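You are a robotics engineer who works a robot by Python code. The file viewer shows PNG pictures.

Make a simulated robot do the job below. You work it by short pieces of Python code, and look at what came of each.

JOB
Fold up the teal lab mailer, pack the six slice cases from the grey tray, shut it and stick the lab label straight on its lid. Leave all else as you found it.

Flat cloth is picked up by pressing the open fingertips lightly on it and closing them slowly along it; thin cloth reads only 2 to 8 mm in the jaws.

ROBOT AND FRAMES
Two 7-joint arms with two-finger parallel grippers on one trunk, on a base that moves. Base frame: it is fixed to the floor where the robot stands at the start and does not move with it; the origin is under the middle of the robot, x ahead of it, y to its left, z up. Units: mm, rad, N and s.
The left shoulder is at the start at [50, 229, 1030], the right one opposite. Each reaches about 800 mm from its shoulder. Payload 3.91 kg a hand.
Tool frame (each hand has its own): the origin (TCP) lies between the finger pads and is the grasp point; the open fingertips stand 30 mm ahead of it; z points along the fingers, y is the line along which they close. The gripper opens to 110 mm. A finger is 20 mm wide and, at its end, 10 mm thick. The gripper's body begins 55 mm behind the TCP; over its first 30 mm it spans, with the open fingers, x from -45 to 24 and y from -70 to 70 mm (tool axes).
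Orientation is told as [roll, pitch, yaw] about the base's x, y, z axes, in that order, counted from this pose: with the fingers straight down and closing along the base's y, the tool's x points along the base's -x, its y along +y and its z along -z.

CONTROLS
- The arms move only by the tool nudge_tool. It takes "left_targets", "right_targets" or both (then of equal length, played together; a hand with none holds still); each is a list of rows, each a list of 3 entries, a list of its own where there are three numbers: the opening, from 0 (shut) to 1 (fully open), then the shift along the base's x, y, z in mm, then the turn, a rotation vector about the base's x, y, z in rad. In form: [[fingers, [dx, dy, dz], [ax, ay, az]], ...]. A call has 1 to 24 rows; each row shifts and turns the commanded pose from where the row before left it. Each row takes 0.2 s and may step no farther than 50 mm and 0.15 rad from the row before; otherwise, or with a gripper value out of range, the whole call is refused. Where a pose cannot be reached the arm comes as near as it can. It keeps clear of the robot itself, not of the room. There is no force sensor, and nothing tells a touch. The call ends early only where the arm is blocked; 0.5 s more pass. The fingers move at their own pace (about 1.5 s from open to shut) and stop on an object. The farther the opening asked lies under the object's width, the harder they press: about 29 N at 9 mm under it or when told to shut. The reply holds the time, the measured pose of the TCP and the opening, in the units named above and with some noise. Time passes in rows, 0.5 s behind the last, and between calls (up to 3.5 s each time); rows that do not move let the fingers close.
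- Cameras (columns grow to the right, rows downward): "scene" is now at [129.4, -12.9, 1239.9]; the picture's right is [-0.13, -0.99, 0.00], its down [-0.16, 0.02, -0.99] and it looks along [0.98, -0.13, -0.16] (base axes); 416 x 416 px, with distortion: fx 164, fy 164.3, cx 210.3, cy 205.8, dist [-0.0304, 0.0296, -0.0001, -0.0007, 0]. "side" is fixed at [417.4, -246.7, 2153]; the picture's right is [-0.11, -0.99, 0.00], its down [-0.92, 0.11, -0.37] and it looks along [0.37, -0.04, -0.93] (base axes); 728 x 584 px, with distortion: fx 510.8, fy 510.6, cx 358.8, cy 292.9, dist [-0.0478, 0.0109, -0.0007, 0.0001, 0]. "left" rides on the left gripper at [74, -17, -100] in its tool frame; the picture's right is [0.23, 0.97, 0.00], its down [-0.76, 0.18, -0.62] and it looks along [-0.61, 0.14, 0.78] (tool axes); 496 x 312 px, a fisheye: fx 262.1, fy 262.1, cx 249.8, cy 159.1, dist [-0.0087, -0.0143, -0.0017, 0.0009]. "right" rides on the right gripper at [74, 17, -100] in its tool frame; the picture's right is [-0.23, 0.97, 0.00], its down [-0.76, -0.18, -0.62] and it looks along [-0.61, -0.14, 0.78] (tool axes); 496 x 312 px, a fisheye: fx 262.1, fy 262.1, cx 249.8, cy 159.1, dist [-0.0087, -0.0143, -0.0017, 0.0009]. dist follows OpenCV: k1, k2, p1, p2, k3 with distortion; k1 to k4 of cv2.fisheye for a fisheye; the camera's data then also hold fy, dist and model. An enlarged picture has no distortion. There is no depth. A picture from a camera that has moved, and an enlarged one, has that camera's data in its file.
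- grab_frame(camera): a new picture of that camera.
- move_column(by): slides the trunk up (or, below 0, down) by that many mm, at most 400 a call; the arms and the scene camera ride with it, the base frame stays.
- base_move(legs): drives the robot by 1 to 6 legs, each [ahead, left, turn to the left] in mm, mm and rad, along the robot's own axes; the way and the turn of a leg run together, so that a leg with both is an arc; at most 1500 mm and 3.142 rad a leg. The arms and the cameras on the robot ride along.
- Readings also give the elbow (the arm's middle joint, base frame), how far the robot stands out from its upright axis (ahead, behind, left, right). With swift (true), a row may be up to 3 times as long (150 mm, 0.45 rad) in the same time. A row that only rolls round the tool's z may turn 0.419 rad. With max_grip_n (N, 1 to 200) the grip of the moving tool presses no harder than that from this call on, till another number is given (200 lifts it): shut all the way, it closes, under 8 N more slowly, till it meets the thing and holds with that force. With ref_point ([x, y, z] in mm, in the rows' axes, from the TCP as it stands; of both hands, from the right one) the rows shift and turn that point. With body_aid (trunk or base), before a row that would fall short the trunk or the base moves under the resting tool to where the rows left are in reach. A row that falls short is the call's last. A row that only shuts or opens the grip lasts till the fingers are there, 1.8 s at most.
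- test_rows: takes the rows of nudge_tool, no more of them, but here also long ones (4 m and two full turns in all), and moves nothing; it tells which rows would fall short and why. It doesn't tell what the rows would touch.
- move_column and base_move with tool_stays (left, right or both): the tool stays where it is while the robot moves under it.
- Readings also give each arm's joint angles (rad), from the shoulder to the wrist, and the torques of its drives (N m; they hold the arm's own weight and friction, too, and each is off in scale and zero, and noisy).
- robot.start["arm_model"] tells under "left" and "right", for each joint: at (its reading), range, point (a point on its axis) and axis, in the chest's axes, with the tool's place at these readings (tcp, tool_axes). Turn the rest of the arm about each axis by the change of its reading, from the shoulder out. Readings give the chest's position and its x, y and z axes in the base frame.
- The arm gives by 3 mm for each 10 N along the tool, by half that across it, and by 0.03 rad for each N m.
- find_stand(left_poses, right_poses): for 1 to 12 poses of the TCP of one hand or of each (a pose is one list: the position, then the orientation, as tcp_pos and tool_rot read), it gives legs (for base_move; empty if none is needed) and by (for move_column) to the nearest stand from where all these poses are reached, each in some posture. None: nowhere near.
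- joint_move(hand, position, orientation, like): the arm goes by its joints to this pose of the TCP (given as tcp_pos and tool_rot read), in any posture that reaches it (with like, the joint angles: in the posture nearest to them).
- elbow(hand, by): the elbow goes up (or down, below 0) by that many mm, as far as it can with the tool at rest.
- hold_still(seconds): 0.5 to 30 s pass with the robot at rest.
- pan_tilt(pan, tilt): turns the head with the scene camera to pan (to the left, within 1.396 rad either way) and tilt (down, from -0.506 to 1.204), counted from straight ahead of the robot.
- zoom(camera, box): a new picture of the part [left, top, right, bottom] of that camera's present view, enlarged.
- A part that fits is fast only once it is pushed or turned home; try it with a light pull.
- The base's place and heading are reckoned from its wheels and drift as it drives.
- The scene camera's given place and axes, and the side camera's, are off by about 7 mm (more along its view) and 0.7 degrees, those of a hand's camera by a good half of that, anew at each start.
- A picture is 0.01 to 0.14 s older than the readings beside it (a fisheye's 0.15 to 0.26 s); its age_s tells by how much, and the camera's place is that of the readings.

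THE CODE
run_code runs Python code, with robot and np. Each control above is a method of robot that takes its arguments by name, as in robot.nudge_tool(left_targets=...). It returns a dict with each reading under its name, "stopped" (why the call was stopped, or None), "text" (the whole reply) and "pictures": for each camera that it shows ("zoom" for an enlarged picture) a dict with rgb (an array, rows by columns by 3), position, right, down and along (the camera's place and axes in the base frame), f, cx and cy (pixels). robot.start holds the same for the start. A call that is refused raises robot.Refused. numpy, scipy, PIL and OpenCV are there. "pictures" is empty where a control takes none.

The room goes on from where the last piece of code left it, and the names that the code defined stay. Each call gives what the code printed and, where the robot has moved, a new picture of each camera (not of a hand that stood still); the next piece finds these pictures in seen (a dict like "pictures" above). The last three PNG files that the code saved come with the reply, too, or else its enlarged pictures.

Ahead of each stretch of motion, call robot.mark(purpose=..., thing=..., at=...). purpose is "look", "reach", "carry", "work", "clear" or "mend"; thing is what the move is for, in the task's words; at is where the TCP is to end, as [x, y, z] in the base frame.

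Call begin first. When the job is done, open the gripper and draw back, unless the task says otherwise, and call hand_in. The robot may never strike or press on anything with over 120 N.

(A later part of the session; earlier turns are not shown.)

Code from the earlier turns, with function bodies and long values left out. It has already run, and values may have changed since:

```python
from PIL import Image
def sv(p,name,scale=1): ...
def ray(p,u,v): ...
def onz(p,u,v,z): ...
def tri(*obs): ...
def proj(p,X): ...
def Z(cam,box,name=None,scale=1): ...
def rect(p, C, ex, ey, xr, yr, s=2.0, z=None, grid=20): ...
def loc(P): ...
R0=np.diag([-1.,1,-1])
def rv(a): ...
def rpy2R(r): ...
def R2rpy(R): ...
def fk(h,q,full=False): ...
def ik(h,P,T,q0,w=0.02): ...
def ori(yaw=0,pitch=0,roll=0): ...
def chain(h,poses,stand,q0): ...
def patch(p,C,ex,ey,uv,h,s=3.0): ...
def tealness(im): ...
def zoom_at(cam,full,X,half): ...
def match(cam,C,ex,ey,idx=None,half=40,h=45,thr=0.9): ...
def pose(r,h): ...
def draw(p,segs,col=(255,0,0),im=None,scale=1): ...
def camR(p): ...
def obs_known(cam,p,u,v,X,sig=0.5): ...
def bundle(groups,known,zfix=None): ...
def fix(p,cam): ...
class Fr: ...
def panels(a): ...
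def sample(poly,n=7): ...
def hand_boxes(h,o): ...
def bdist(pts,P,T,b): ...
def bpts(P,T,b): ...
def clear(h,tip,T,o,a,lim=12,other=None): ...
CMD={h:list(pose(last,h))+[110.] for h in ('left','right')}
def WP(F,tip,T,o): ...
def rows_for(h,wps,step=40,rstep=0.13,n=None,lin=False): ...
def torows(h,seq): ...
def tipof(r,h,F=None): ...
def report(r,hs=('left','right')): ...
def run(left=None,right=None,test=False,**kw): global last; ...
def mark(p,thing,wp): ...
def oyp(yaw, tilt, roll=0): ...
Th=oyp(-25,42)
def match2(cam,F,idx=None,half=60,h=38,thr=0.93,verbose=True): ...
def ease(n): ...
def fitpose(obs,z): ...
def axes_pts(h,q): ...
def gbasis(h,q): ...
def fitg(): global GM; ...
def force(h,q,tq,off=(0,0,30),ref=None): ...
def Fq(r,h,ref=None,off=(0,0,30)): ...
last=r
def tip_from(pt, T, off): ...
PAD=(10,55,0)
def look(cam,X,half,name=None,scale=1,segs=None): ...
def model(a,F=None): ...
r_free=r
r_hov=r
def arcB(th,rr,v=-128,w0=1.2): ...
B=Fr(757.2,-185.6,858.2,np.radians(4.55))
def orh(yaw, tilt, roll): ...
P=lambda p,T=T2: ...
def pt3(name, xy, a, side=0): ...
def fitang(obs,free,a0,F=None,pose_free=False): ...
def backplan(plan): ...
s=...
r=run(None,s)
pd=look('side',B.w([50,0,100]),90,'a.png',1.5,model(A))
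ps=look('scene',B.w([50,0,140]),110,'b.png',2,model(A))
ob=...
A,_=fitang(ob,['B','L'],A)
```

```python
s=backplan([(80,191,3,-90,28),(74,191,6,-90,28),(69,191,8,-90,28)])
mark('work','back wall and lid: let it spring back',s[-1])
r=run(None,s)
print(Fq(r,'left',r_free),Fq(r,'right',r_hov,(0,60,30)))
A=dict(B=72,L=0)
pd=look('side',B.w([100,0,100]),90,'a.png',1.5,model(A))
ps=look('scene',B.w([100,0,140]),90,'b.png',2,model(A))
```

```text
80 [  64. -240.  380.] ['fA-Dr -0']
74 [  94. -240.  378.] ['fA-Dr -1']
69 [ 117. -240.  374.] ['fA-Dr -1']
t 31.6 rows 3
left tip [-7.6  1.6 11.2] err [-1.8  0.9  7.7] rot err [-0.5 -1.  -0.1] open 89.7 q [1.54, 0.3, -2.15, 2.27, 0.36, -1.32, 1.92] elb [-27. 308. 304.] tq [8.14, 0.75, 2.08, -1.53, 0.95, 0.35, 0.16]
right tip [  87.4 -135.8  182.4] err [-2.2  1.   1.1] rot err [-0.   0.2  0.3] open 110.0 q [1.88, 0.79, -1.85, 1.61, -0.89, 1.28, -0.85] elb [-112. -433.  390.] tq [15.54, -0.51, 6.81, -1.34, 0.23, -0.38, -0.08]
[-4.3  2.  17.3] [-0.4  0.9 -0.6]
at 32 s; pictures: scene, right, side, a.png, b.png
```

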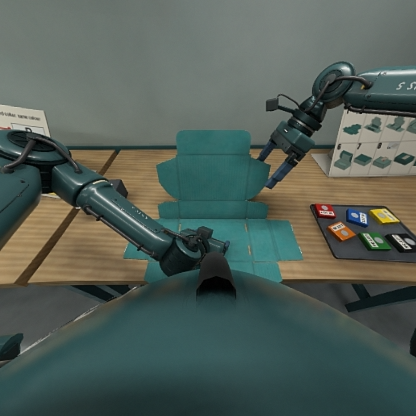

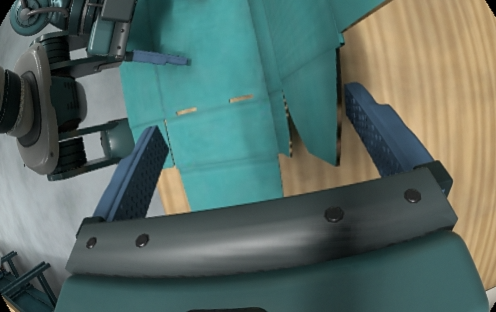

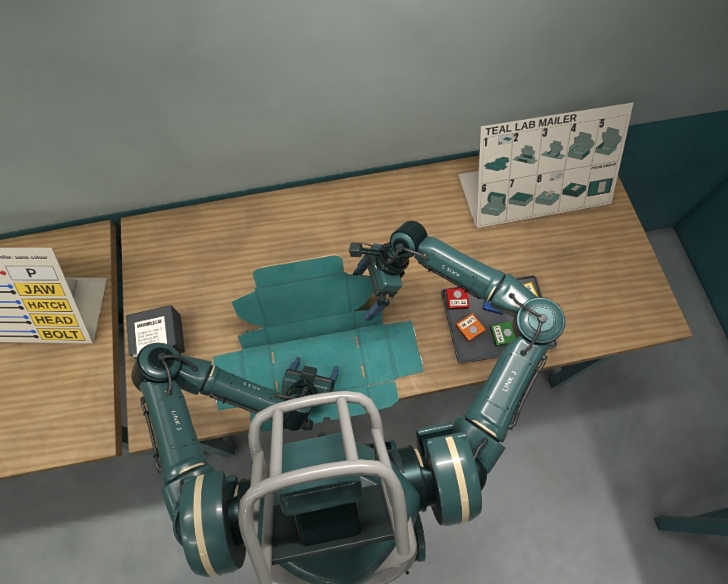

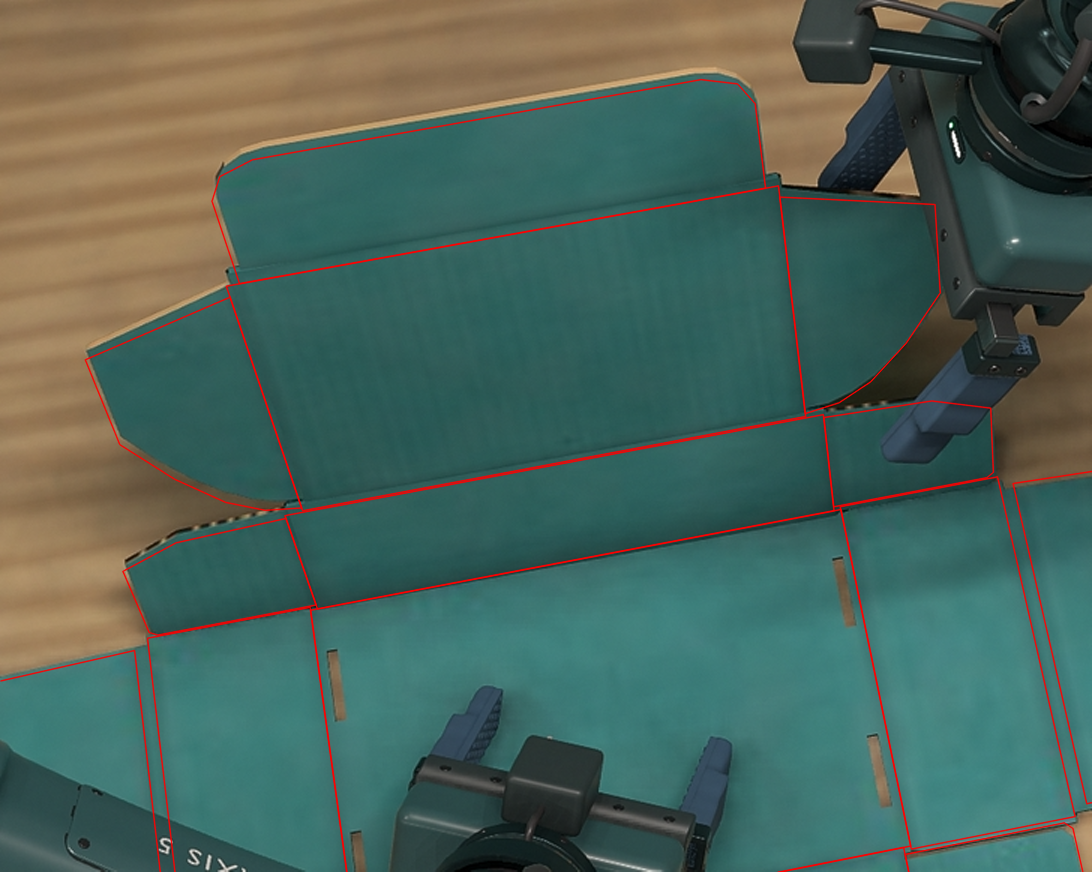

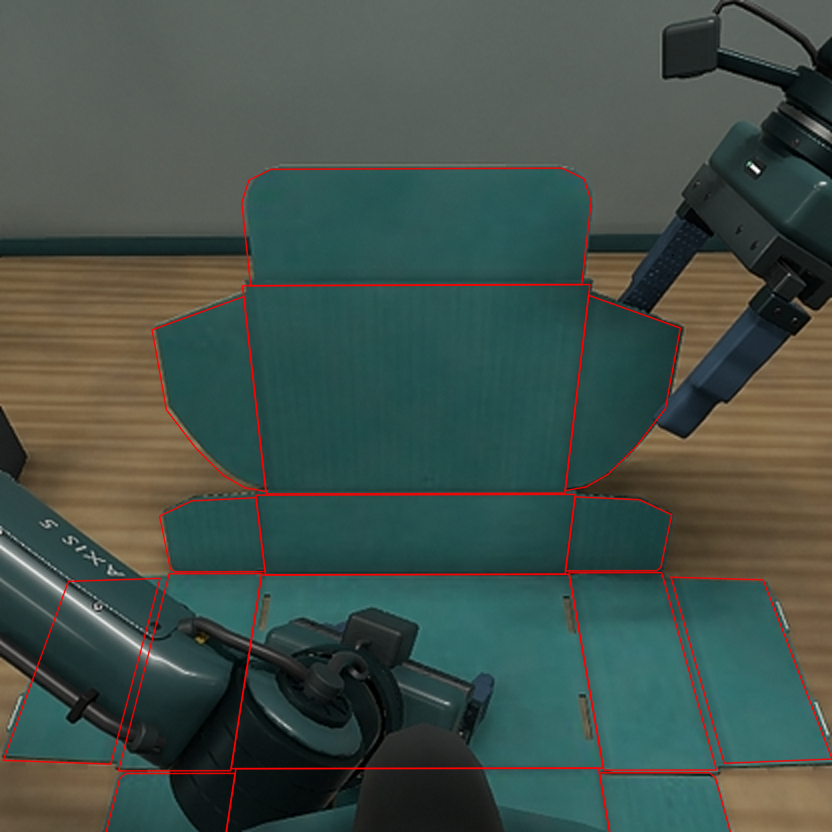

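```python
Th2=oyp(-25,54)
def holder(T,u=-6,v=0.6,press=7.5):
    # keep the lower fingertip edges where they are, pressed by 'press' mm
    c=np.array([u,v,0])+Th@np.array([10,0,0]); c[2]=4.6-press
    return tip_from(c,T,(10,0,0))
print(holder(Th),holder(Th2,press=9.5))
print(clear('left',holder(Th2,press=0),Th2,90,dict(B=126,L=14),lim=20))
plan=[(78,182,8,-90,28),(90,168,7,-90,28),(102,158,6,-90,28),(113,152,5,-90,28),(122,150,5,-90,28),(129,150,5,-90,28),(134,150,5,-90,28)]
s=[]
for th,rr,tl,yw,ro in plan:
    T=orh(yw,tl,ro); t=tip_from(arcB(th,rr,v=-122,w0=0),T,PAD); s.append(WP(B,t,T,110))
    print(th,(t-220*T[:,2]).round(),clear('right',t,T,110,dict(B=th-8,L=14),lim=10,other=('left',holder(Th2,press=0),Th2,90)))
sl_=[WP(B,holder(oyp(-25,a),press=7.5+(a-42)/6),oyp(-25,a),90) for a in(45,48.5,52,54)]
_=run(sl_,s,test=True)
```

```text
[-6.   0.6  3.8] [-7.4  1.3  3.2]
['fA-base 2', 'fA-table 4.6', 'fB-base 2', 'fB-table 4.6', 'fA2-base 16', 'fA2-table 19.1', 'fB2-base 16', 'fB2-table 19.1', 'body-L 2', 'body-Dl 12', 'flange-L 14', 'flange-T 15', 'wrist-L 14', 'wrist-T 6', 'cam-F -3', 'cam-table -3.3']
78 [  86. -234.  373.] ['fA-Dr 0', 'fA2-Dr 1']
90 [  45. -234.  363.] ['fA-Dr -2', 'fA2-Dr 3']
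102 [   8. -234.  349.] ['fA-Dr -3', 'fA2-Dr 4']
113 [ -21. -234.  334.] ['fA-Dr -5', 'fA2-Dr 4']
122 [ -42. -234.  321.] ['fA-Dr -6', 'fA2-Dr 5']
129 [ -56. -234.  310.] ['fA-Dr -6', 'fA2-Dr 6']
134 [ -66. -234.  302.] ['fA-Dr -6', 'fA2-Dr 7']
every row is in reach
at 32 s; pictures: scene, side
```

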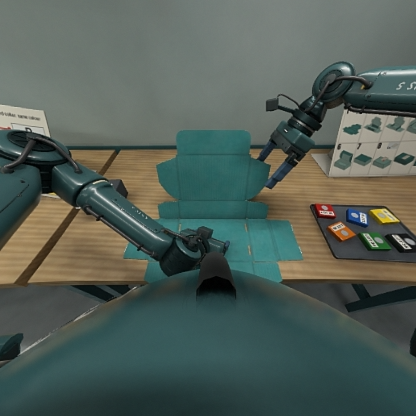

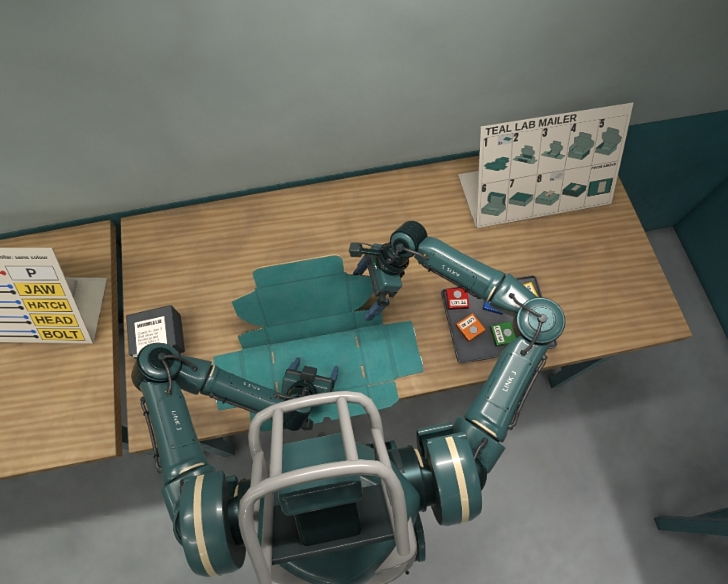

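```python
def hand_boxes(h,o):
    s=-1 if h=='left' else 1; o=o/2
    return {'fA':((-10,10),(o,o+10),(4,30)),'fB':((-10,10),(-o-10,-o),(4,30)),'fA2':((-11,11),(o,o+15),(-55,4)),'fB2':((-11,11),(-o-15,-o),(-55,4)),
     'rail':((-22,22),(-max(60,o+15),max(60,o+15)),(-75,-55)),'body':((-25,25),(-63,63),(-105,-75)),'box':((-45,-24),(-21,21),(-103,-68)),'flange':((-36,36),(-36,36),(-150,-105)),'wrist':((-45,45),(-45,45),(-235,-150)),'cam':((64,103),(s*19-19,s*19+19),(-132,-93)),'arm':((30,70),(-5,20) if s>0 else (-20,5),(-135,-112))}
Th2=oyp(-25,52)
print(clear('left',holder(Th2,press=0),Th2,90,dict(B=126,L=14),lim=20))
sl_=[WP(B,holder(oyp(-25,a),press=7.5+(a-42)/6),oyp(-25,a),90) for a in(44,47,50,52)]
mark('work','back wall and lid: overbend',s[-1])
r=run(sl_,s)
print(Fq(r,'left',r_free),Fq(r,'right',r_hov,(0,60,30)))
A=dict(B=126,L=14)
pd=look('side',B.w([0,0,100]),100,'a.png',1.5,model(A))
pr=look('right',B.w([30,-140,60]),110,'b.png',1.5,model(A))
```

```text
['fA-base 2', 'fA-table 4.6', 'fB-base 2', 'fB-table 4.6', 'fA2-base 17', 'fA2-table 19.8', 'fB2-base 17', 'fB2-table 19.8', 'body-L 18', 'box-L 10', 'flange-L 14', 'flange-T 14', 'wrist-L 13', 'wrist-T 3', 'cam-F 7', 'cam-table 7.0']
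t 33.3 rows 7
left tip [-6.4 -0.3 13.4] err [ 0.8 -1.4 10.1] rot err [-0.7 -1.5  0.1] open 89.7 q [1.46, 0.3, -2.23, 2.29, 0.06, -1.44, 2.0] elb [-30. 309. 274.] tq [6.31, 0.22, 0.91, -0.23, 1.83, 0.58, 0.14]
right tip [ -82.7 -129.7  107.4] err [ 0.5  1.2 -0.6] rot err [-0.  -0.5 -0.1] open 110.0 q [1.9, 1.14, -2.02, 2.38, -1.29, 0.96, -0.48] elb [-193. -502.  360.] tq [8.26, -1.32, 3.99, 1.03, 0.52, 0.05, 0.01]
[-0.7 -0.6 16.4] [2.4 1.8 0.4]
at 33 s; pictures: scene, right, left, side, a.png, b.png
```

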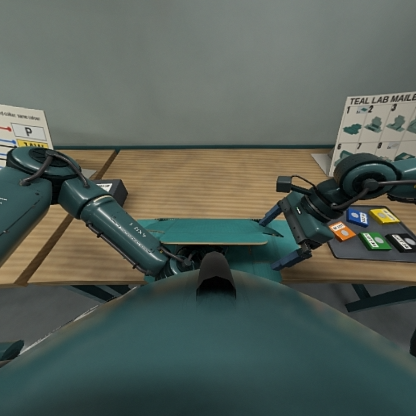

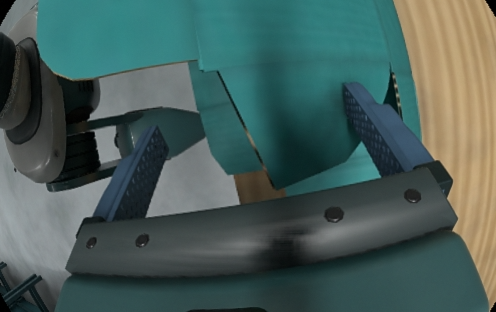

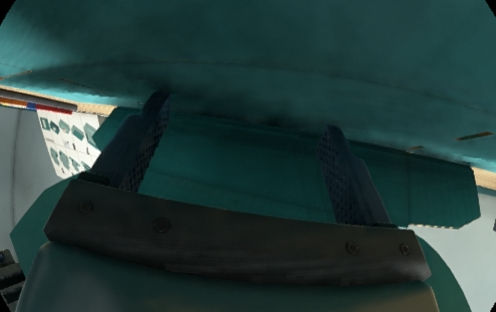

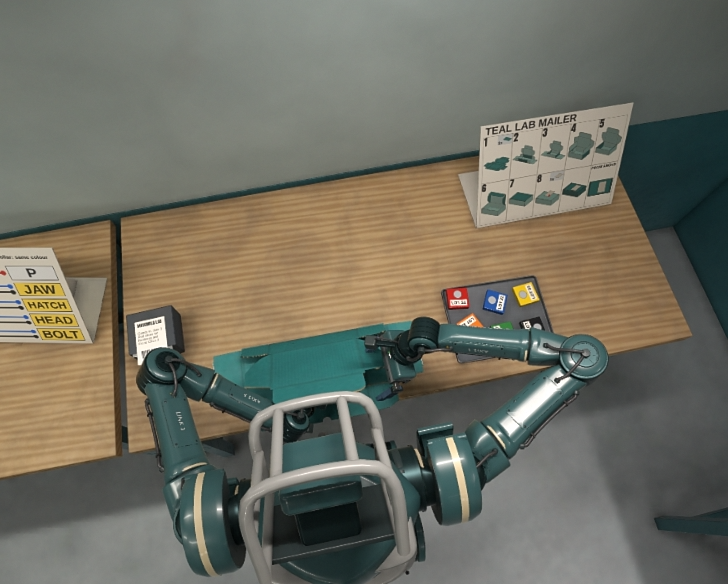

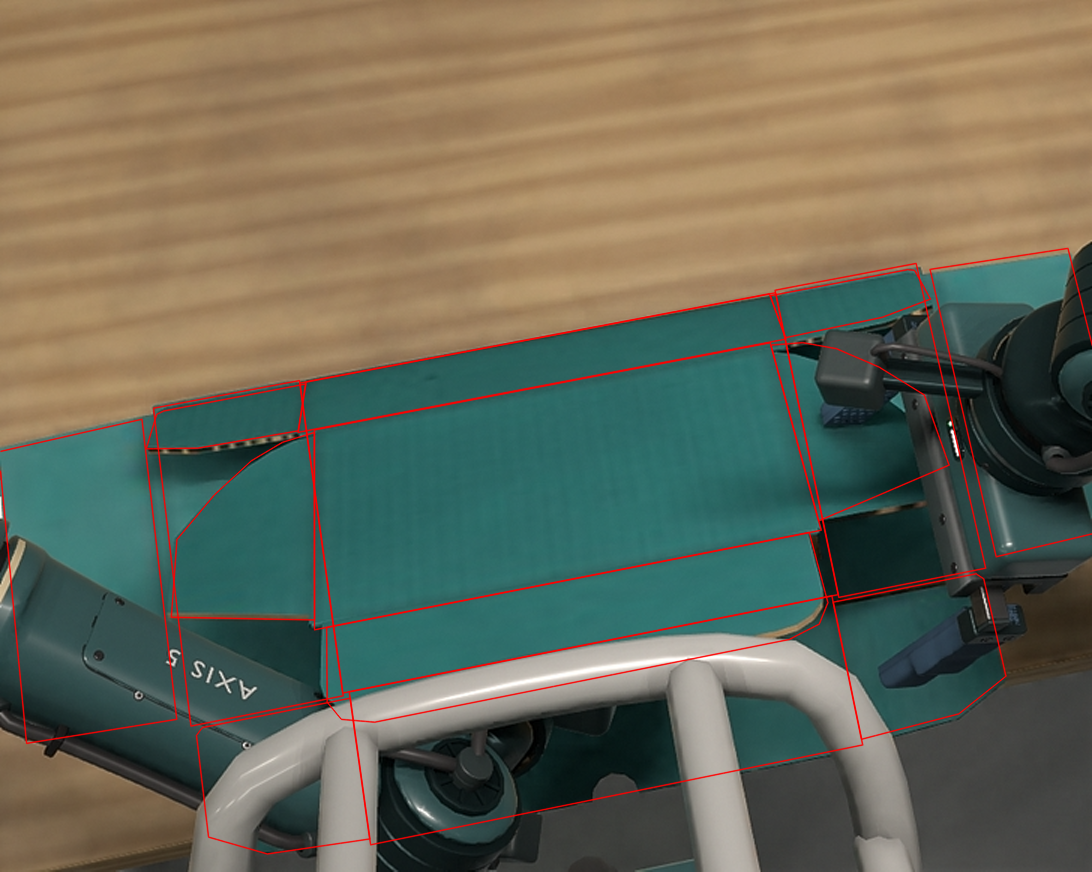

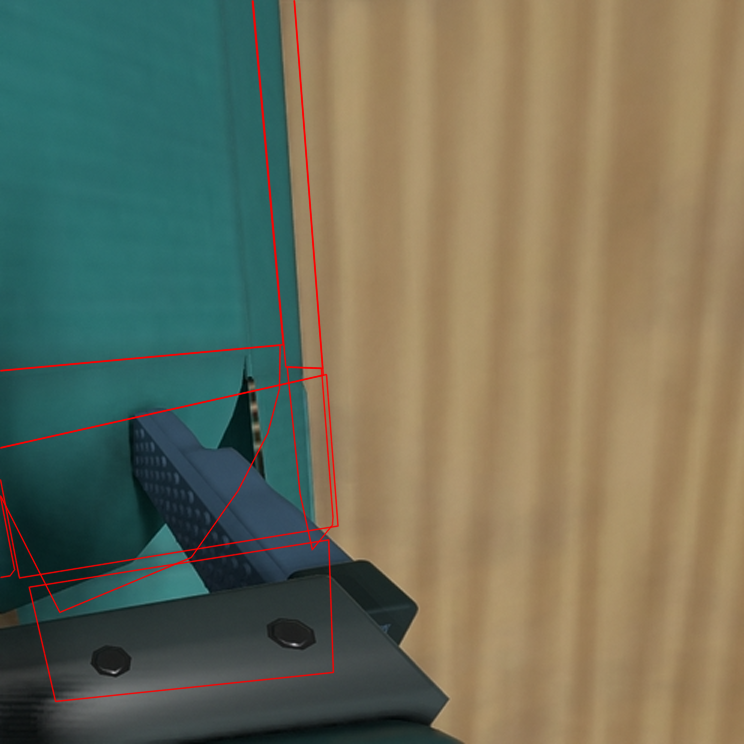

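```python
plan=[(134,150,5,-90,28)]*7+[(128,150,5,-90,28),(118,152,5,-90,28),(106,158,5,-90,28),(95,168,5,-90,28),(85,178,5,-90,28),(77,188,5,-90,28)]
s=[WP(B,tip_from(arcB(th,rr,v=-125,w0=0),orh(yw,tl,ro),PAD),orh(yw,tl,ro),110) for th,rr,tl,yw,ro in plan]
mark('work','back wall and lid: let it spring back',s[-1])
r=run(None,s)
A=dict(B=85,L=3)
pd=look('side',B.w([80,0,100]),90,'a.png',1.5,model(A))
ps=look('scene',B.w([80,0,140]),90,'b.png',2,model(A))
```

```text
t 36.4 rows 13
left tip [-6.3 -0.4 13.4] err [ 0.9 -1.5 10.1] rot err [-0.7 -1.5  0.1] open 89.7 q [1.46, 0.3, -2.23, 2.28, 0.06, -1.44, 2.0] elb [-30. 309. 274.] tq [6.73, 0.71, 0.8, 0.22, 1.8, 0.77, 0.12]
right tip [  63.2 -135.3  183.8] err [-0.1 -1.4  0.5] rot err [-0.1  0.1  0.1] open 110.0 q [1.94, 0.87, -1.88, 1.78, -0.94, 1.2, -0.79] elb [-132. -450.  393.] tq [14.26, -1.06, 6.62, -1.45, 0.18, -0.46, -0.07]
at 36 s; pictures: scene, right, side, a.png, b.png
```

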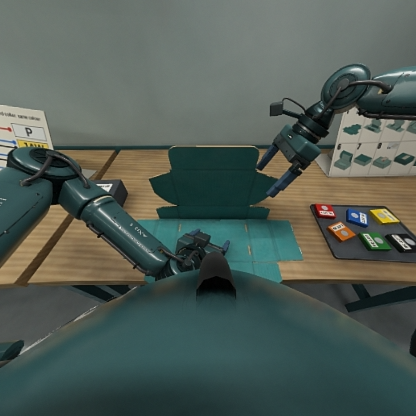

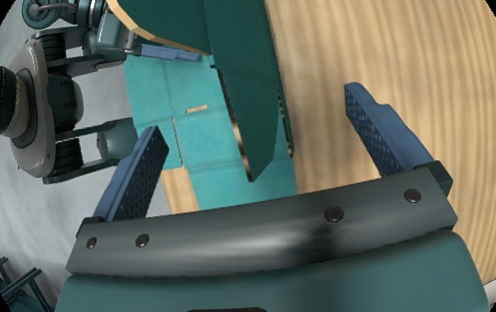

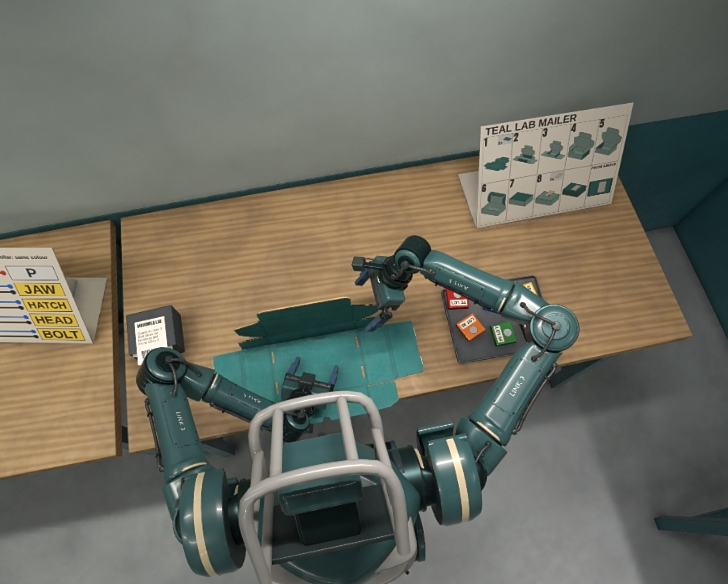

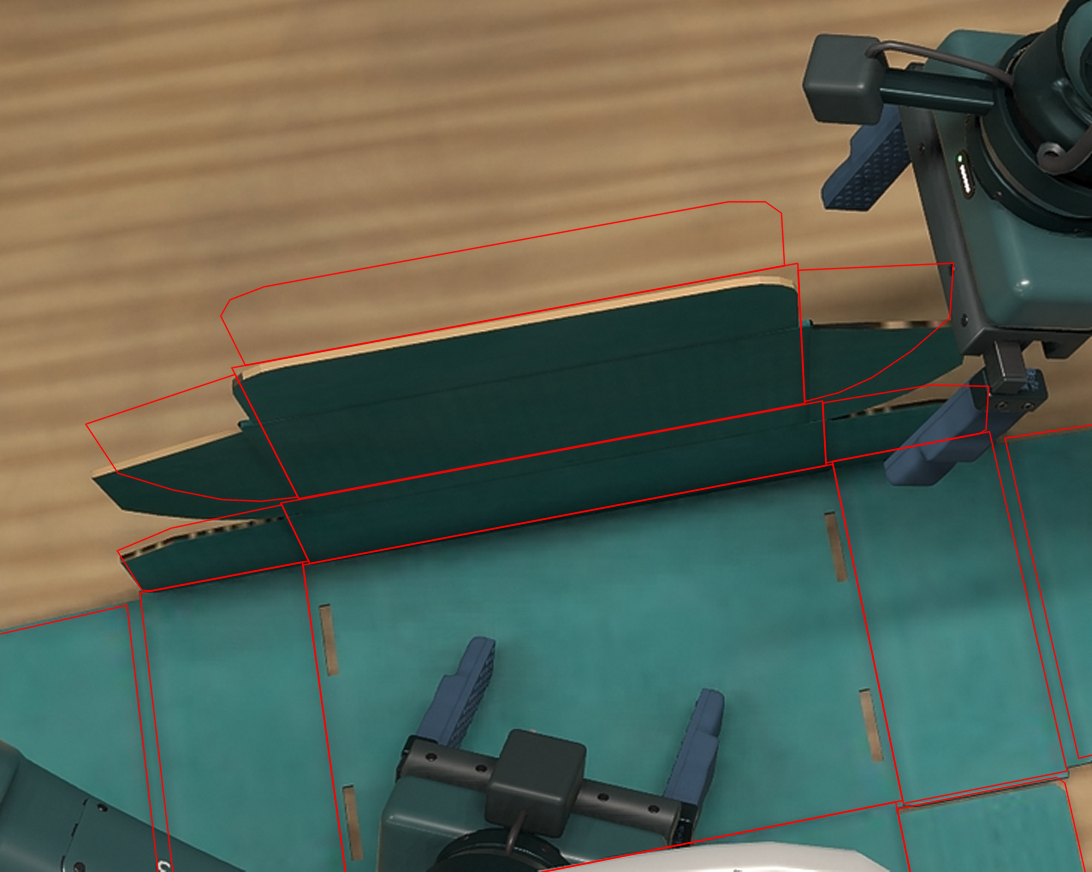

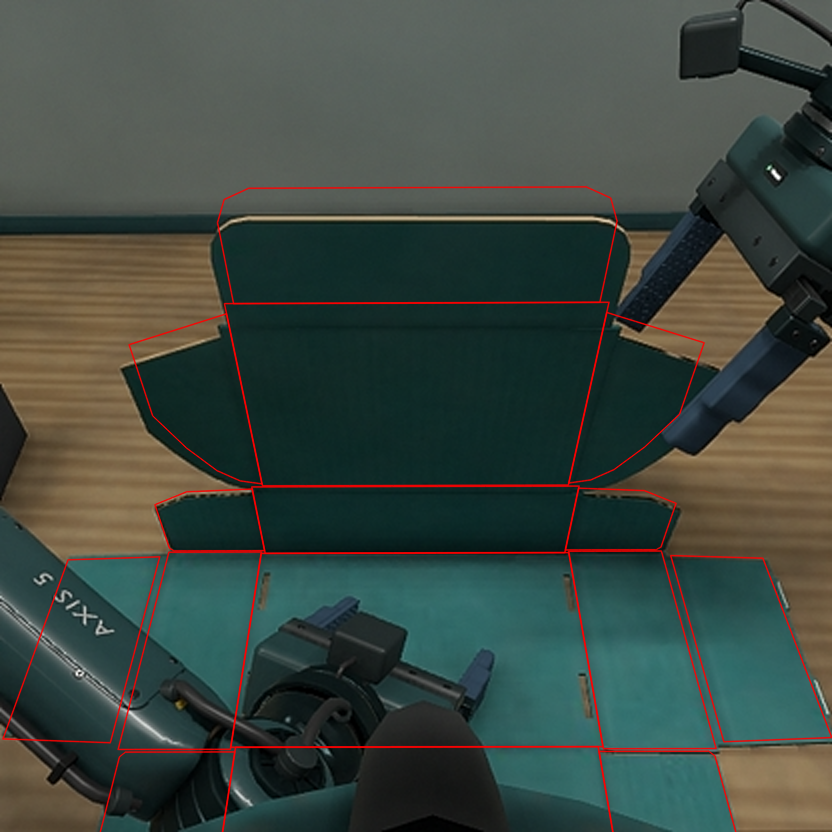

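```python
T=orh(-90,3,28); NP=(10,-55,0)
s=[WP(B,tip_from((u,-122,188),T,NP),T,110) for u in(38,60,76,88,94,94,86,76)]
mark('work','lid: tip it back',s[4])
r=run(None,s)
A=dict(B=85,L=3)
pd=look('side',B.w([80,0,100]),90,'a.png',1.5,model(A))
ps=look('scene',B.w([80,0,140]),90,'b.png',2,model(A))
```

```text
t 38.5 rows 8
left tip [-6.4 -0.4 13.4] err [ 0.8 -1.5 10.1] rot err [-0.7 -1.5  0.1] open 89.7 q [1.46, 0.3, -2.23, 2.29, 0.06, -1.44, 2.0] elb [-30. 309. 274.] tq [6.61, 0.3, 0.85, 0.18, 1.81, 0.61, 0.11]
right tip [ 128.5 -130.9  181.5] err [-2.2 -0.1  1.1] rot err [-0.1  0.   0.1] open 110.0 q [1.87, 0.73, -1.86, 1.5, -0.92, 1.24, -0.92] elb [ -99. -421.  390.] tq [15.08, -1.31, 6.83, -1.82, 0.3, -0.36, -0.15]
at 38 s; pictures: scene, right, side, a.png, b.png
```

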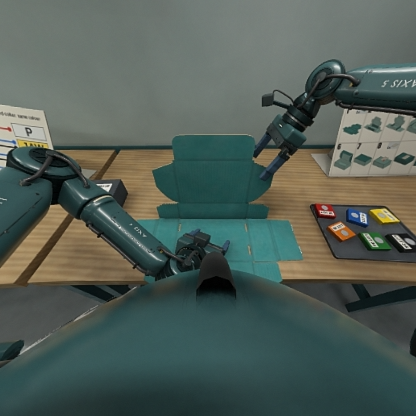

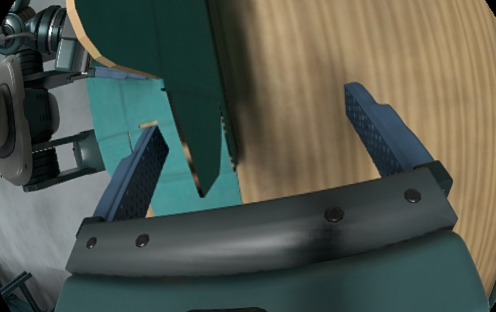

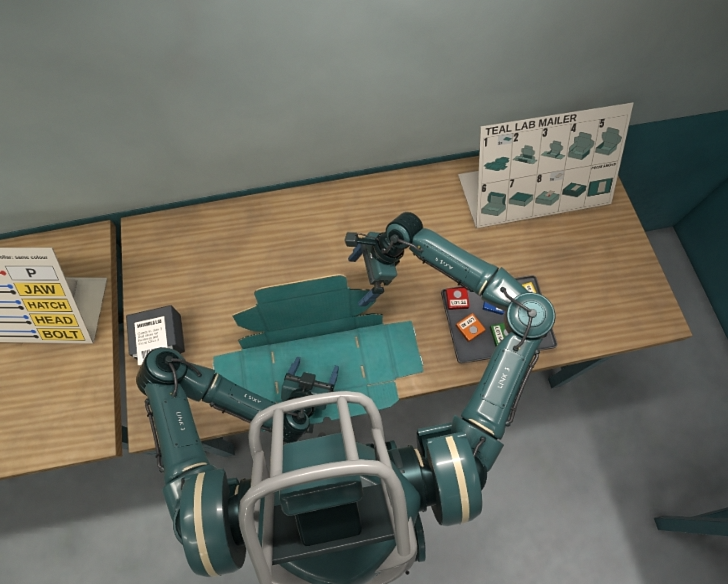

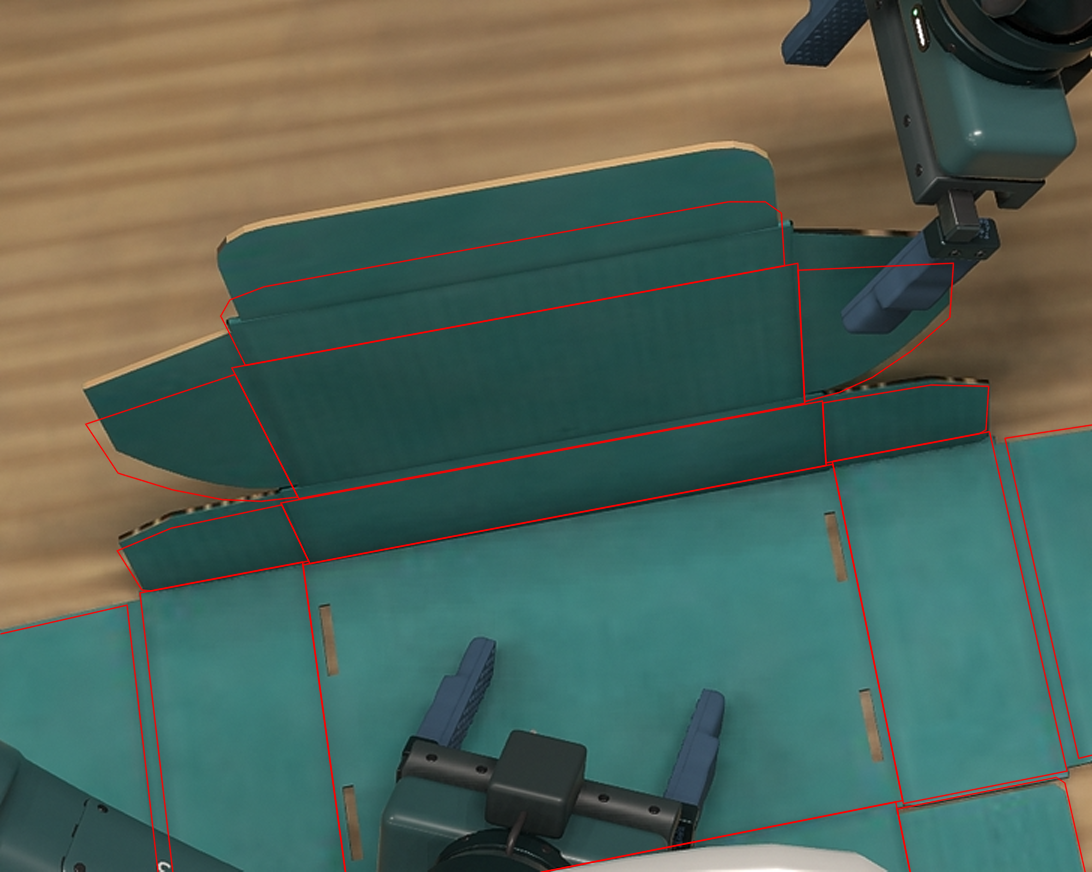

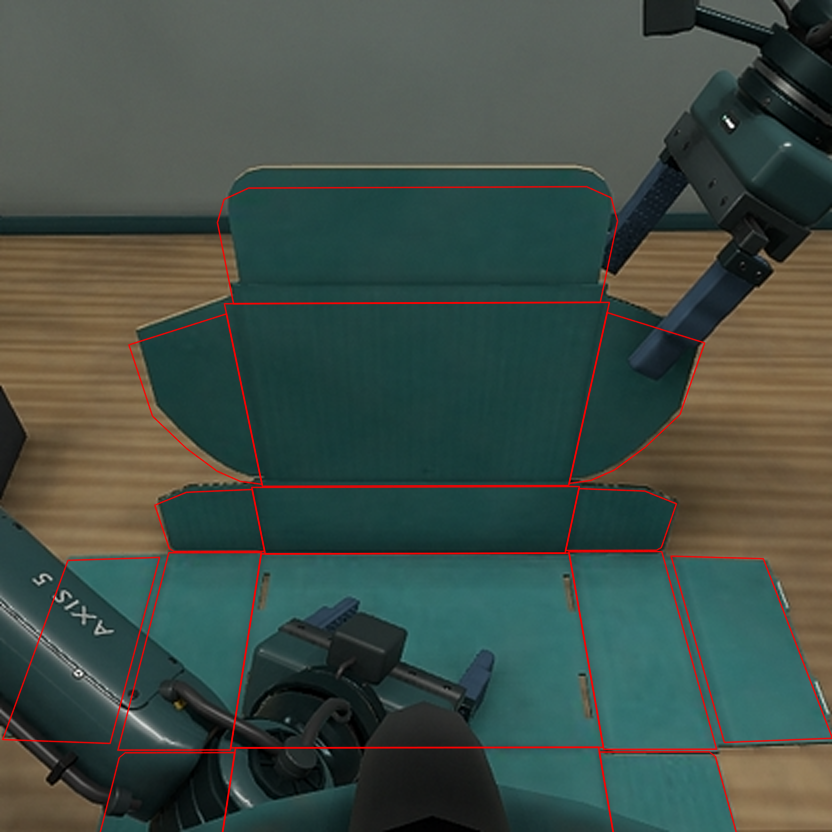

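```python
r_before=last
robot.mark(purpose='reach',thing='front wall of the teal lab mailer',at=[float(x) for x in B.w([-165,-70,10]).round()])
r=robot.base_move(legs=[[-70,-25,0]],tool_stays='left'); last=r
print(r['text'])
dd=[np.array(r[k])-np.array(r_before[k]) for k in('left_tcp_pos','right_tcp_pos','chest position','right_elbow')]; print(np.array(dd))
print(Fq(r,'left',r_free))
```

```text
t: 40.6
left_tcp_pos: [730.6, -177.3, 888.6]
left_tool_rot: [0.0, -0.937, -0.362]
left_opening: 89.7
left_joint angles: [1.566, 0.424, -2.25, 2.162, 0.084, -1.157, 1.963]
left_joint torques: [5.92, 0.42, 0.02, -0.07, 1.87, 0.55, 0.08]
left_elbow: [628.5, 127.2, 1164.7]
right_tcp_pos: [830.6, -350.0, 1065.1]
right_tool_rot: [-0.06, 0.487, -1.523]
right_opening: 110.0
right_joint angles: [1.878, 0.728, -1.862, 1.496, -0.918, 1.236, -0.923]
right_joint torques: [15.9, -0.86, 6.93, -1.79, 0.31, -0.31, -0.14]
right_elbow: [624.7, -637.2, 1246.1]
trunk travel left (down, up): [-398.0, 105.0]
robot x, y, heading: [311.1, -240.2, 0.072]
stands out: [584.0, 295.0, 411.0, 491.0]
chest position: [311.8, -239.3, 1177.7]
chest axes: [[0.9976, 0.069, 0.0011], [-0.069, 0.9976, 0.0], [-0.0011, -0.0001, 1.0]]
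head pan, tilt: [0.0, 0.848]
[[  2.4   0.8  -0.8]
 [-67.6 -30.2  -1.1]
 [-66.4 -29.4  -0.9]
 [-67.5 -23.7  -1.9]]
[ 0.7 -1.5 16.8]
at 41 s; pictures: scene, right, side
```

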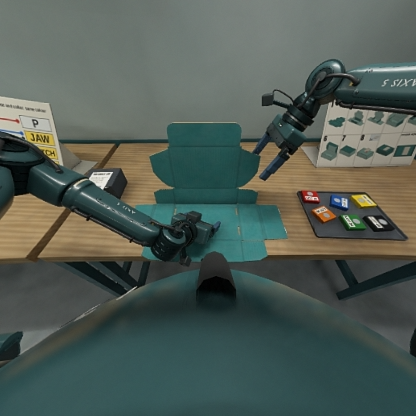

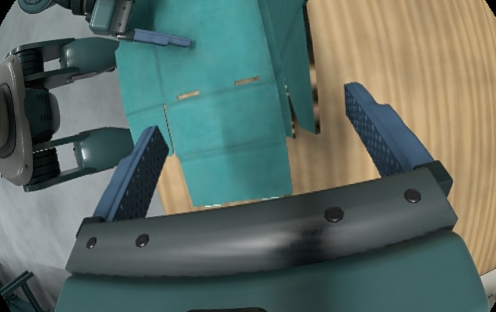

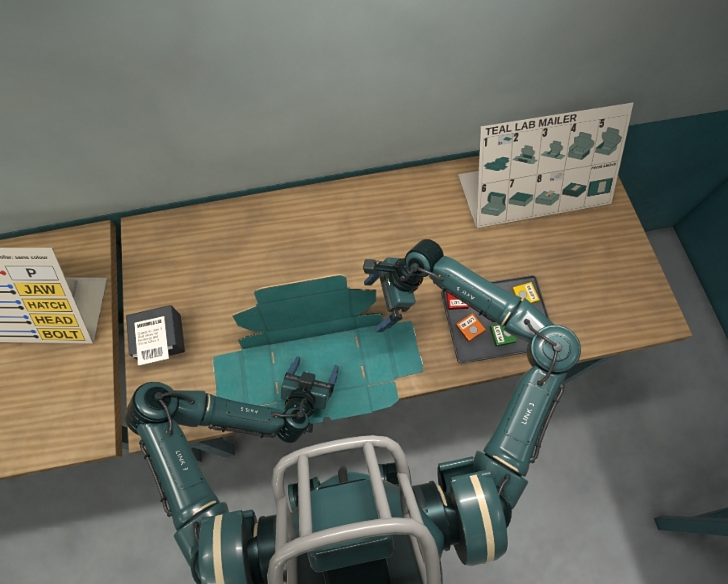

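```python
def fingers(r,h):
    P,T=pose(r,h); o=r[h+'_opening']/2; segs=[]
    for sg in(1,-1):
        for y in(o,o+10): segs.append([P+T@np.array(a) for a in[(-10,sg*y,4),(-10,sg*y,30),(10,sg*y,30),(10,sg*y,4)]])
        for x in(-10,10): segs.append([P+T@np.array(a) for a in[(x,sg*o,30),(x,sg*(o+10),30)]])
    return segs
flat=[0,1,2,3,4,5,6,7,8,9,10]
OB3=match2('side',B,idx=flat,half=70,h=34)+match2('scene',B,idx=flat,half=50,h=34)+match2('right',B,idx=flat,half=110,h=34)
ims=[];PP={}
for cam,half in(('scene',35),('side',45)):
    row=[]
    for h in('left','right'):
        P,T=pose(r,h); p=look(cam,P+T@[0,0,20],half); PP[cam,h]=p
        im=draw(p,fingers(r,h),scale=728/p['rgb'].shape[1]); row.append(im)
    ims.append(np.hstack(row))
Image.fromarray(np.vstack(ims)).save('a.png')
```

```text
side 0:0.99(0.0,-0.7) 1:0.85(0.0,0.0) 2:0.99(-2.0,-0.7) 3:0.99(-2.3,0.3) 4:1.00(1.3,-1.0) 5:0.64(14.0,-7.0) 6:1.00(-3.3,-1.0) 7:1.00(-4.0,0.3) 8:0.99(-1.7,1.3) 9:0.82(-4.7,6.0) 10:0.98(-3.3,1.0)
scene 0:0.85(-0.7,-1.3) 1:0.16(-1.7,-14.0) 2:0.99(-2.3,-1.3) 3:0.99(-2.7,-0.3) 4:0.88(2.7,-2.7) 5:0.75(2.3,0.7) 6:1.00(-3.7,-1.7) 7:1.00(-4.3,-0.3) 8:0.77(14.0,-14.0) 9:0.91(1.3,1.3) 10:0.97(-3.3,0.3)
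right 2:0.99(-2.0,0.7) 3:0.99(-2.0,2.0) 6:0.87(-5.0,1.0) 7:0.89(-3.3,4.0) 8:0.51(-4.7,-14.0) 10:0.35(14.0,-2.7)
at 41 s; pictures: a.png
```

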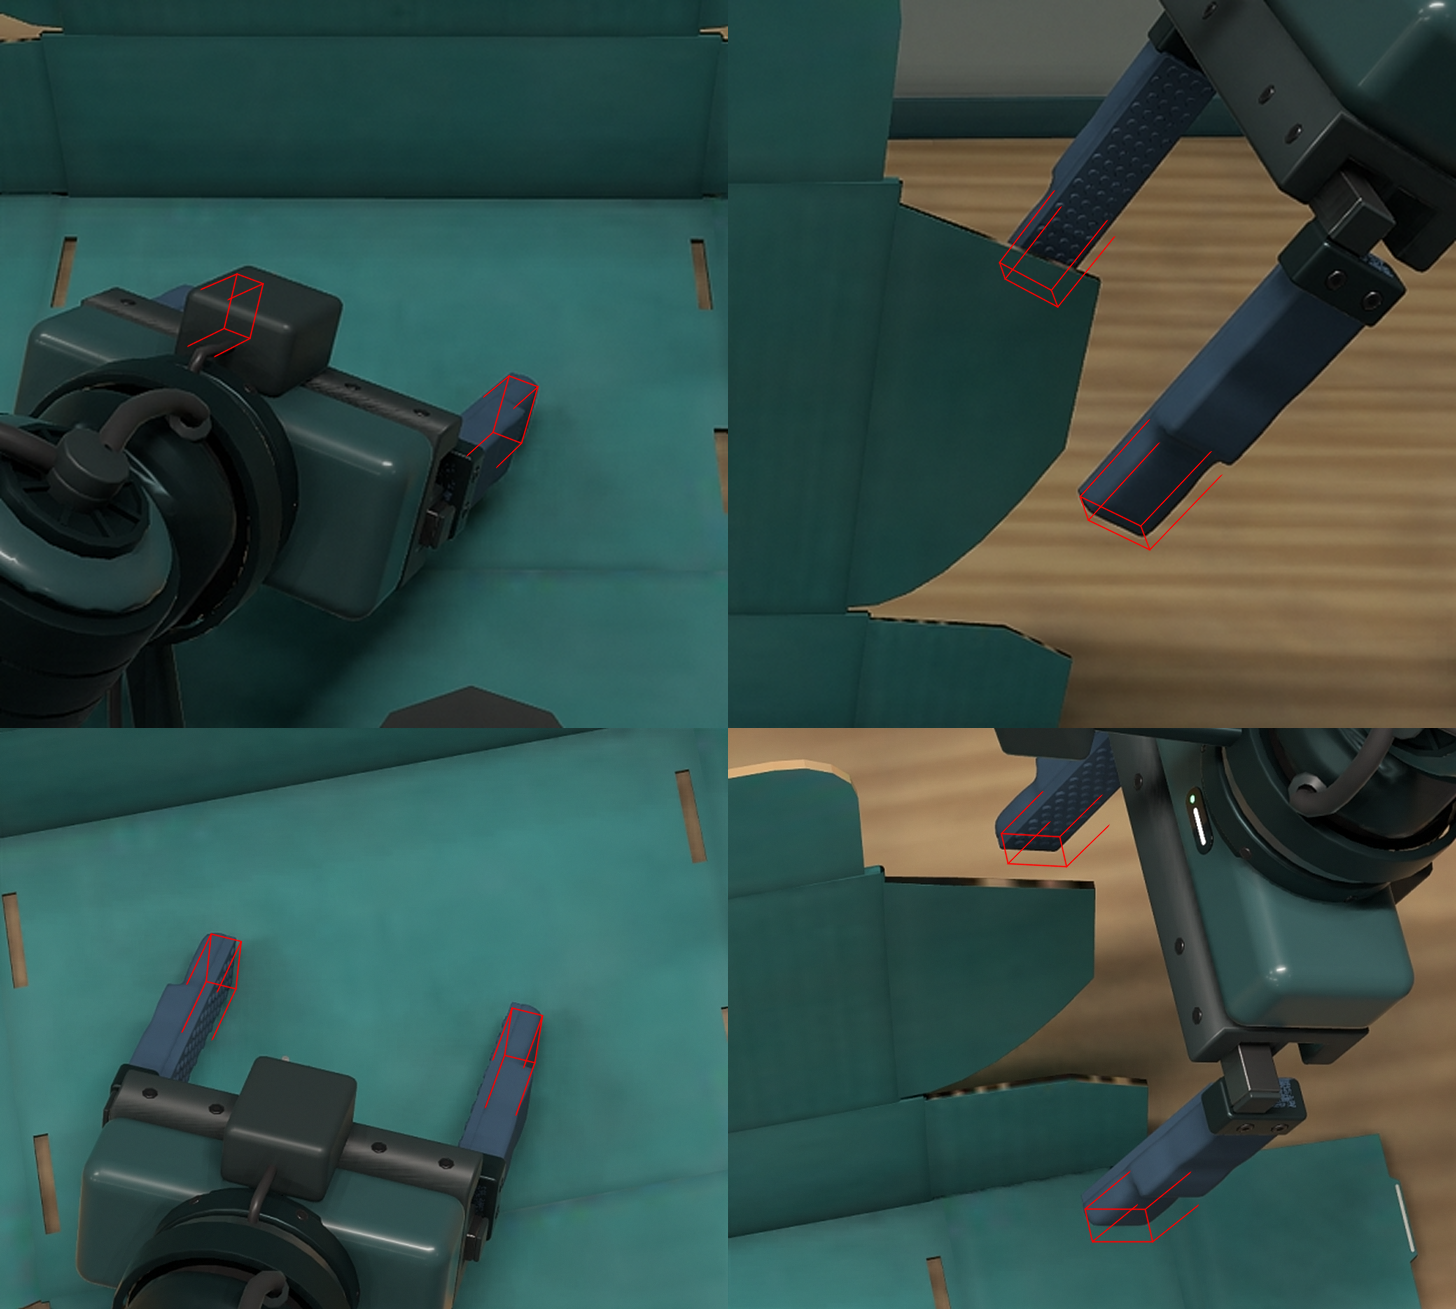

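```python
B=Fr(756.2,-186.0,858.2,np.radians(4.02))
CMD['right'][0]=CMD['right'][0]+np.array([-67,-29.8,0]); CMD['right'][1]=rv(np.array([0,0,-0.003]))@CMD['right'][1]
CMD['left'][0]=CMD['left'][0]+np.array([1.5,0.5,0])
A=dict(B=82,L=1)
def Rx(a): return rv(np.radians([a,0,0]))
def Ry(a): return rv(np.radians([0,-a,0]))
def Rz(a): return rv(np.radians([0,0,a]))
def low(T,o=0): return -min((T@np.array([x,y,0]))[2] for x in(-10,10) for y in(-o/2-10,o/2+10))
def chk(h,seq,a,lim=8,other=None,skip=()):
    for i,(P,T,o) in enumerate(seq):
        Tl=B.R.T@T; tip=B.l(P+30*T[:,2]); ot=None
        if other: h2,s2=other; P2,T2_,o2=s2[min(i,len(s2)-1)]; ot=(h2,B.l(P2+30*T2_[:,2]),B.R.T@T2_,o2)
        c=[x for x in clear(h,tip,Tl,o,a(i) if callable(a) else a,lim,ot) if not any(k in x for k in skip)]
        if c: print(h,i,tip.round(),c)
THl=ori(-20,0,-20); HP=np.array([14,55,0.])
sl_=rows_for('left',[WP(B,(-8,2,26),oyp(-25,46),85),WP(B,(5,35,30),ori(-22,15,-14),25),WP(B,HP+[0,0,low(THl)+13],THl,0)])
TF=Ry(30)@Rx(25)@R0
KF=(-10,0,0)
def frontK(F,d=18,eps=1.5):
    f=np.radians(F); dd=np.array([-np.cos(f),0,np.sin(f)]); n=np.array([-np.sin(f),0,-np.cos(f)]); H=np.array([-76.2,-62,1.5])
    if F<=60: return H+70.7*dd+1.5*n+d*np.array([.5,0,-.866])+eps*np.array([.866,0,.5])
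    return H+54*dd+1.5*n
k0=frontK(0,24,-3); t0=tip_from(k0,TF,KF); print(k0,t0)
sr_=rows_for('right',[WP(B,(50,-200,180),orh(-85,3,28),100),WP(B,(-60,-185,130),Ry(10)@Rx(27)@ori(-45),45),WP(B,t0+[-25,-25,50],Ry(26)@Rx(25)@ori(-5),0),WP(B,t0+[-13,0,16],TF,0),WP(B,t0,TF,0)])
print(len(sl_),len(sr_))
chk('left',sl_,A,other=('right',sr_)); chk('right',sr_,A)
_=run(sl_,sr_,test=True)
```

```text
[-137.5  -62.   -22.3] [-146.2  -62.   -27.3]
7 16
right 14 [-166.  -70.    4.] ['fA-table -0.2', 'fB-F 8', 'fB-table -4.1']
right 15 [-146.  -62.  -27.] ['fA-F 2', 'fA-table -32.3', 'fB-F 3', 'fB-table -35.9', 'fA2-F 1', 'fA2-table -12.4', 'fB2-F 1', 'fB2-table -17.9', 'rail-table 6.5']
right hand would fall short: row 11, 12, 13, 14 (row 11: joint 4 at its end (1 is at the shoulder); short by 21.0 mm and 0.087 rad; another posture of the arm reaches the last pose; with body_aid the robot looks for a place from which the rows are in reach)
at 41 s; pictures: scene, side
```

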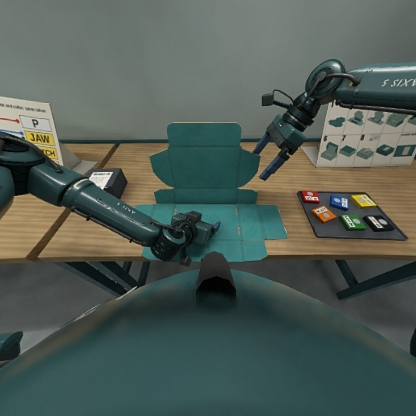

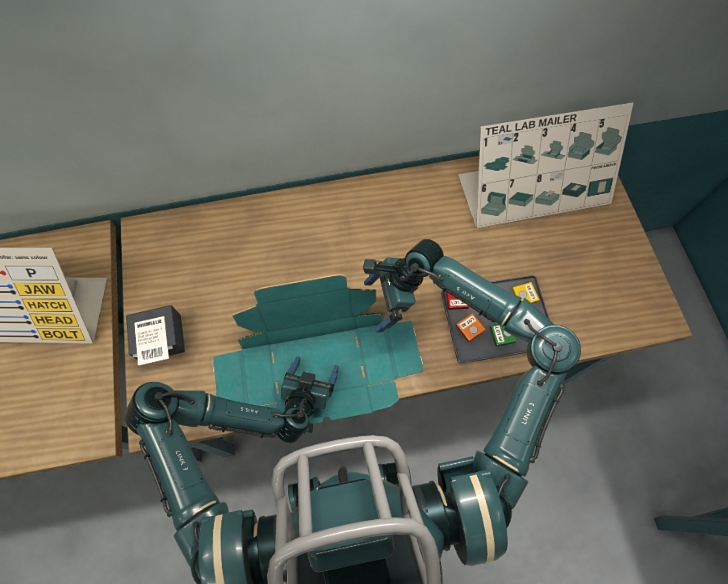

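```python
PF=24; TF=Ry(PF)@Rx(12)@R0
fd=np.array([np.sin(np.radians(PF)),0,-np.cos(np.radians(PF))]); fn=np.array([-fd[2],0,fd[0]])
def frontK(F,d=18,eps=1.5):
    f=np.radians(F); dd=np.array([-np.cos(f),0,np.sin(f)]); n=np.array([-np.sin(f),0,-np.cos(f)]); H=np.array([-76.2,-38,1.5])
    if F<=90-PF: return H+70.7*dd+1.5*n+d*fd+eps*fn
    return H+54*dd+1.5*n
k0=frontK(0,24,-3); t0=tip_from(k0,TF,KF); print(k0,t0)
sr_=rows_for('right',[WP(B,(50,-200,180),orh(-85,3,28),100),WP(B,(-65,-150,105),Ry(4)@Rx(20)@ori(-45),45),WP(B,t0+[-16,-18,58],Ry(17)@Rx(13)@ori(-8),0),WP(B,t0+[-10,0,16],TF,0),WP(B,t0,TF,0)])
sl_=rows_for('left',[WP(B,(-8,2,26),oyp(-25,46),85),WP(B,(5,35,30),ori(-22,15,-14),25),WP(B,HP+[0,0,low(THl)+13],THl,0)],n=9)
sl_+=[WP(B,HP+[0,0,low(THl)+z],THl,0) for z in(7,3,-1)]
chk('left',sl_,A,other=('right',sr_)); chk('right',sr_,A)
sF=[WP(B,tip_from(frontK(F,d),TF,KF),TF,0) for F,d in[(4,19),(12,18),(24,18),(38,18),(52,18),(66,17),(80,0),(94,0),(107,0),(118,0),(125,0)]]
chk('right',sF,lambda i:dict(A,F=[4,12,24,38,52,66,80,94,107,118,125][i]),other=('left',sl_[-1:]),skip=('table',))
chk('left',sl_[-1:],dict(A,F=128),lim=20)
_=run(sl_,sr_,test=True); _=run(None,sr_+sF,test=True)
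```

```text
[-139.9  -38.   -23.1] [-149.   -38.   -27.2]
left 9 [14. 55. 11.] ['fA-base 4', 'fA-table 7.0']
left 10 [14. 55.  7.] ['fA-base 1', 'fA-table 3.0', 'fB-base 7', 'fB-table 6.2']
left 11 [14. 55.  3.] ['fA-base -3', 'fA-table -1.0', 'fB-base 3', 'fB-table 2.2']
right 14 [-161.  -41.    3.] ['fA-F 6', 'fA-table -0.8', 'fB-F 4', 'fB-table -3.0']
right 15 [-149.  -38.  -27.] ['fA-F 2', 'fA-table -31.3', 'fB-F 2', 'fB-table -33.2', 'fA2-F 1', 'fA2-table -8.5', 'fB2-F 1', 'fB2-table -11.3']
right 0 [-147.  -38.  -16.] ['fA-F -2', 'fB-F -2', 'fA2-F 4', 'fB2-F 1']
right 1 [-146.  -38.   -5.] ['fA-F -2', 'fB-F -2', 'fA2-F 5', 'fB2-F 2']
right 2 [-142.  -38.    9.] ['fA-F -2', 'fB-F -2', 'fA2-F 5', 'fB2-F 2']
right 3 [-133.  -38.   24.] ['fA-F -2', 'fB-F -2', 'fA2-F 5', 'fB2-F 2']
right 4 [-121.  -38.   36.] ['fA-F -2', 'fB-F -2', 'fA2-F 6', 'fB2-F 2']
right 5 [-107.  -38.   46.] ['fA-F -2', 'fB-F -2', 'fA2-F 7', 'fB2-F 4']
right 6 [-96. -38.  50.] ['fA-F 0', 'fB-F 0', 'fB2-F 6']
right 7 [-83. -38.  51.] ['fA-F 0', 'fB-F 0']
right 8 [-71. -38.  50.] ['fA-F 0', 'fB-F 0']
right 9 [-61. -38.  46.] ['fA-F 0', 'fB-F 0']
right 10 [-56. -38.  43.] ['fA-F 0', 'fB-F -0']
left 0 [14. 55.  3.] ['fA-base -3', 'fA-table -1.0', 'fB-base 3', 'fB-table 2.2', 'fA2-base 19']
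every row is in reach
every row is in reach
at 41 s; pictures: scene, side
```

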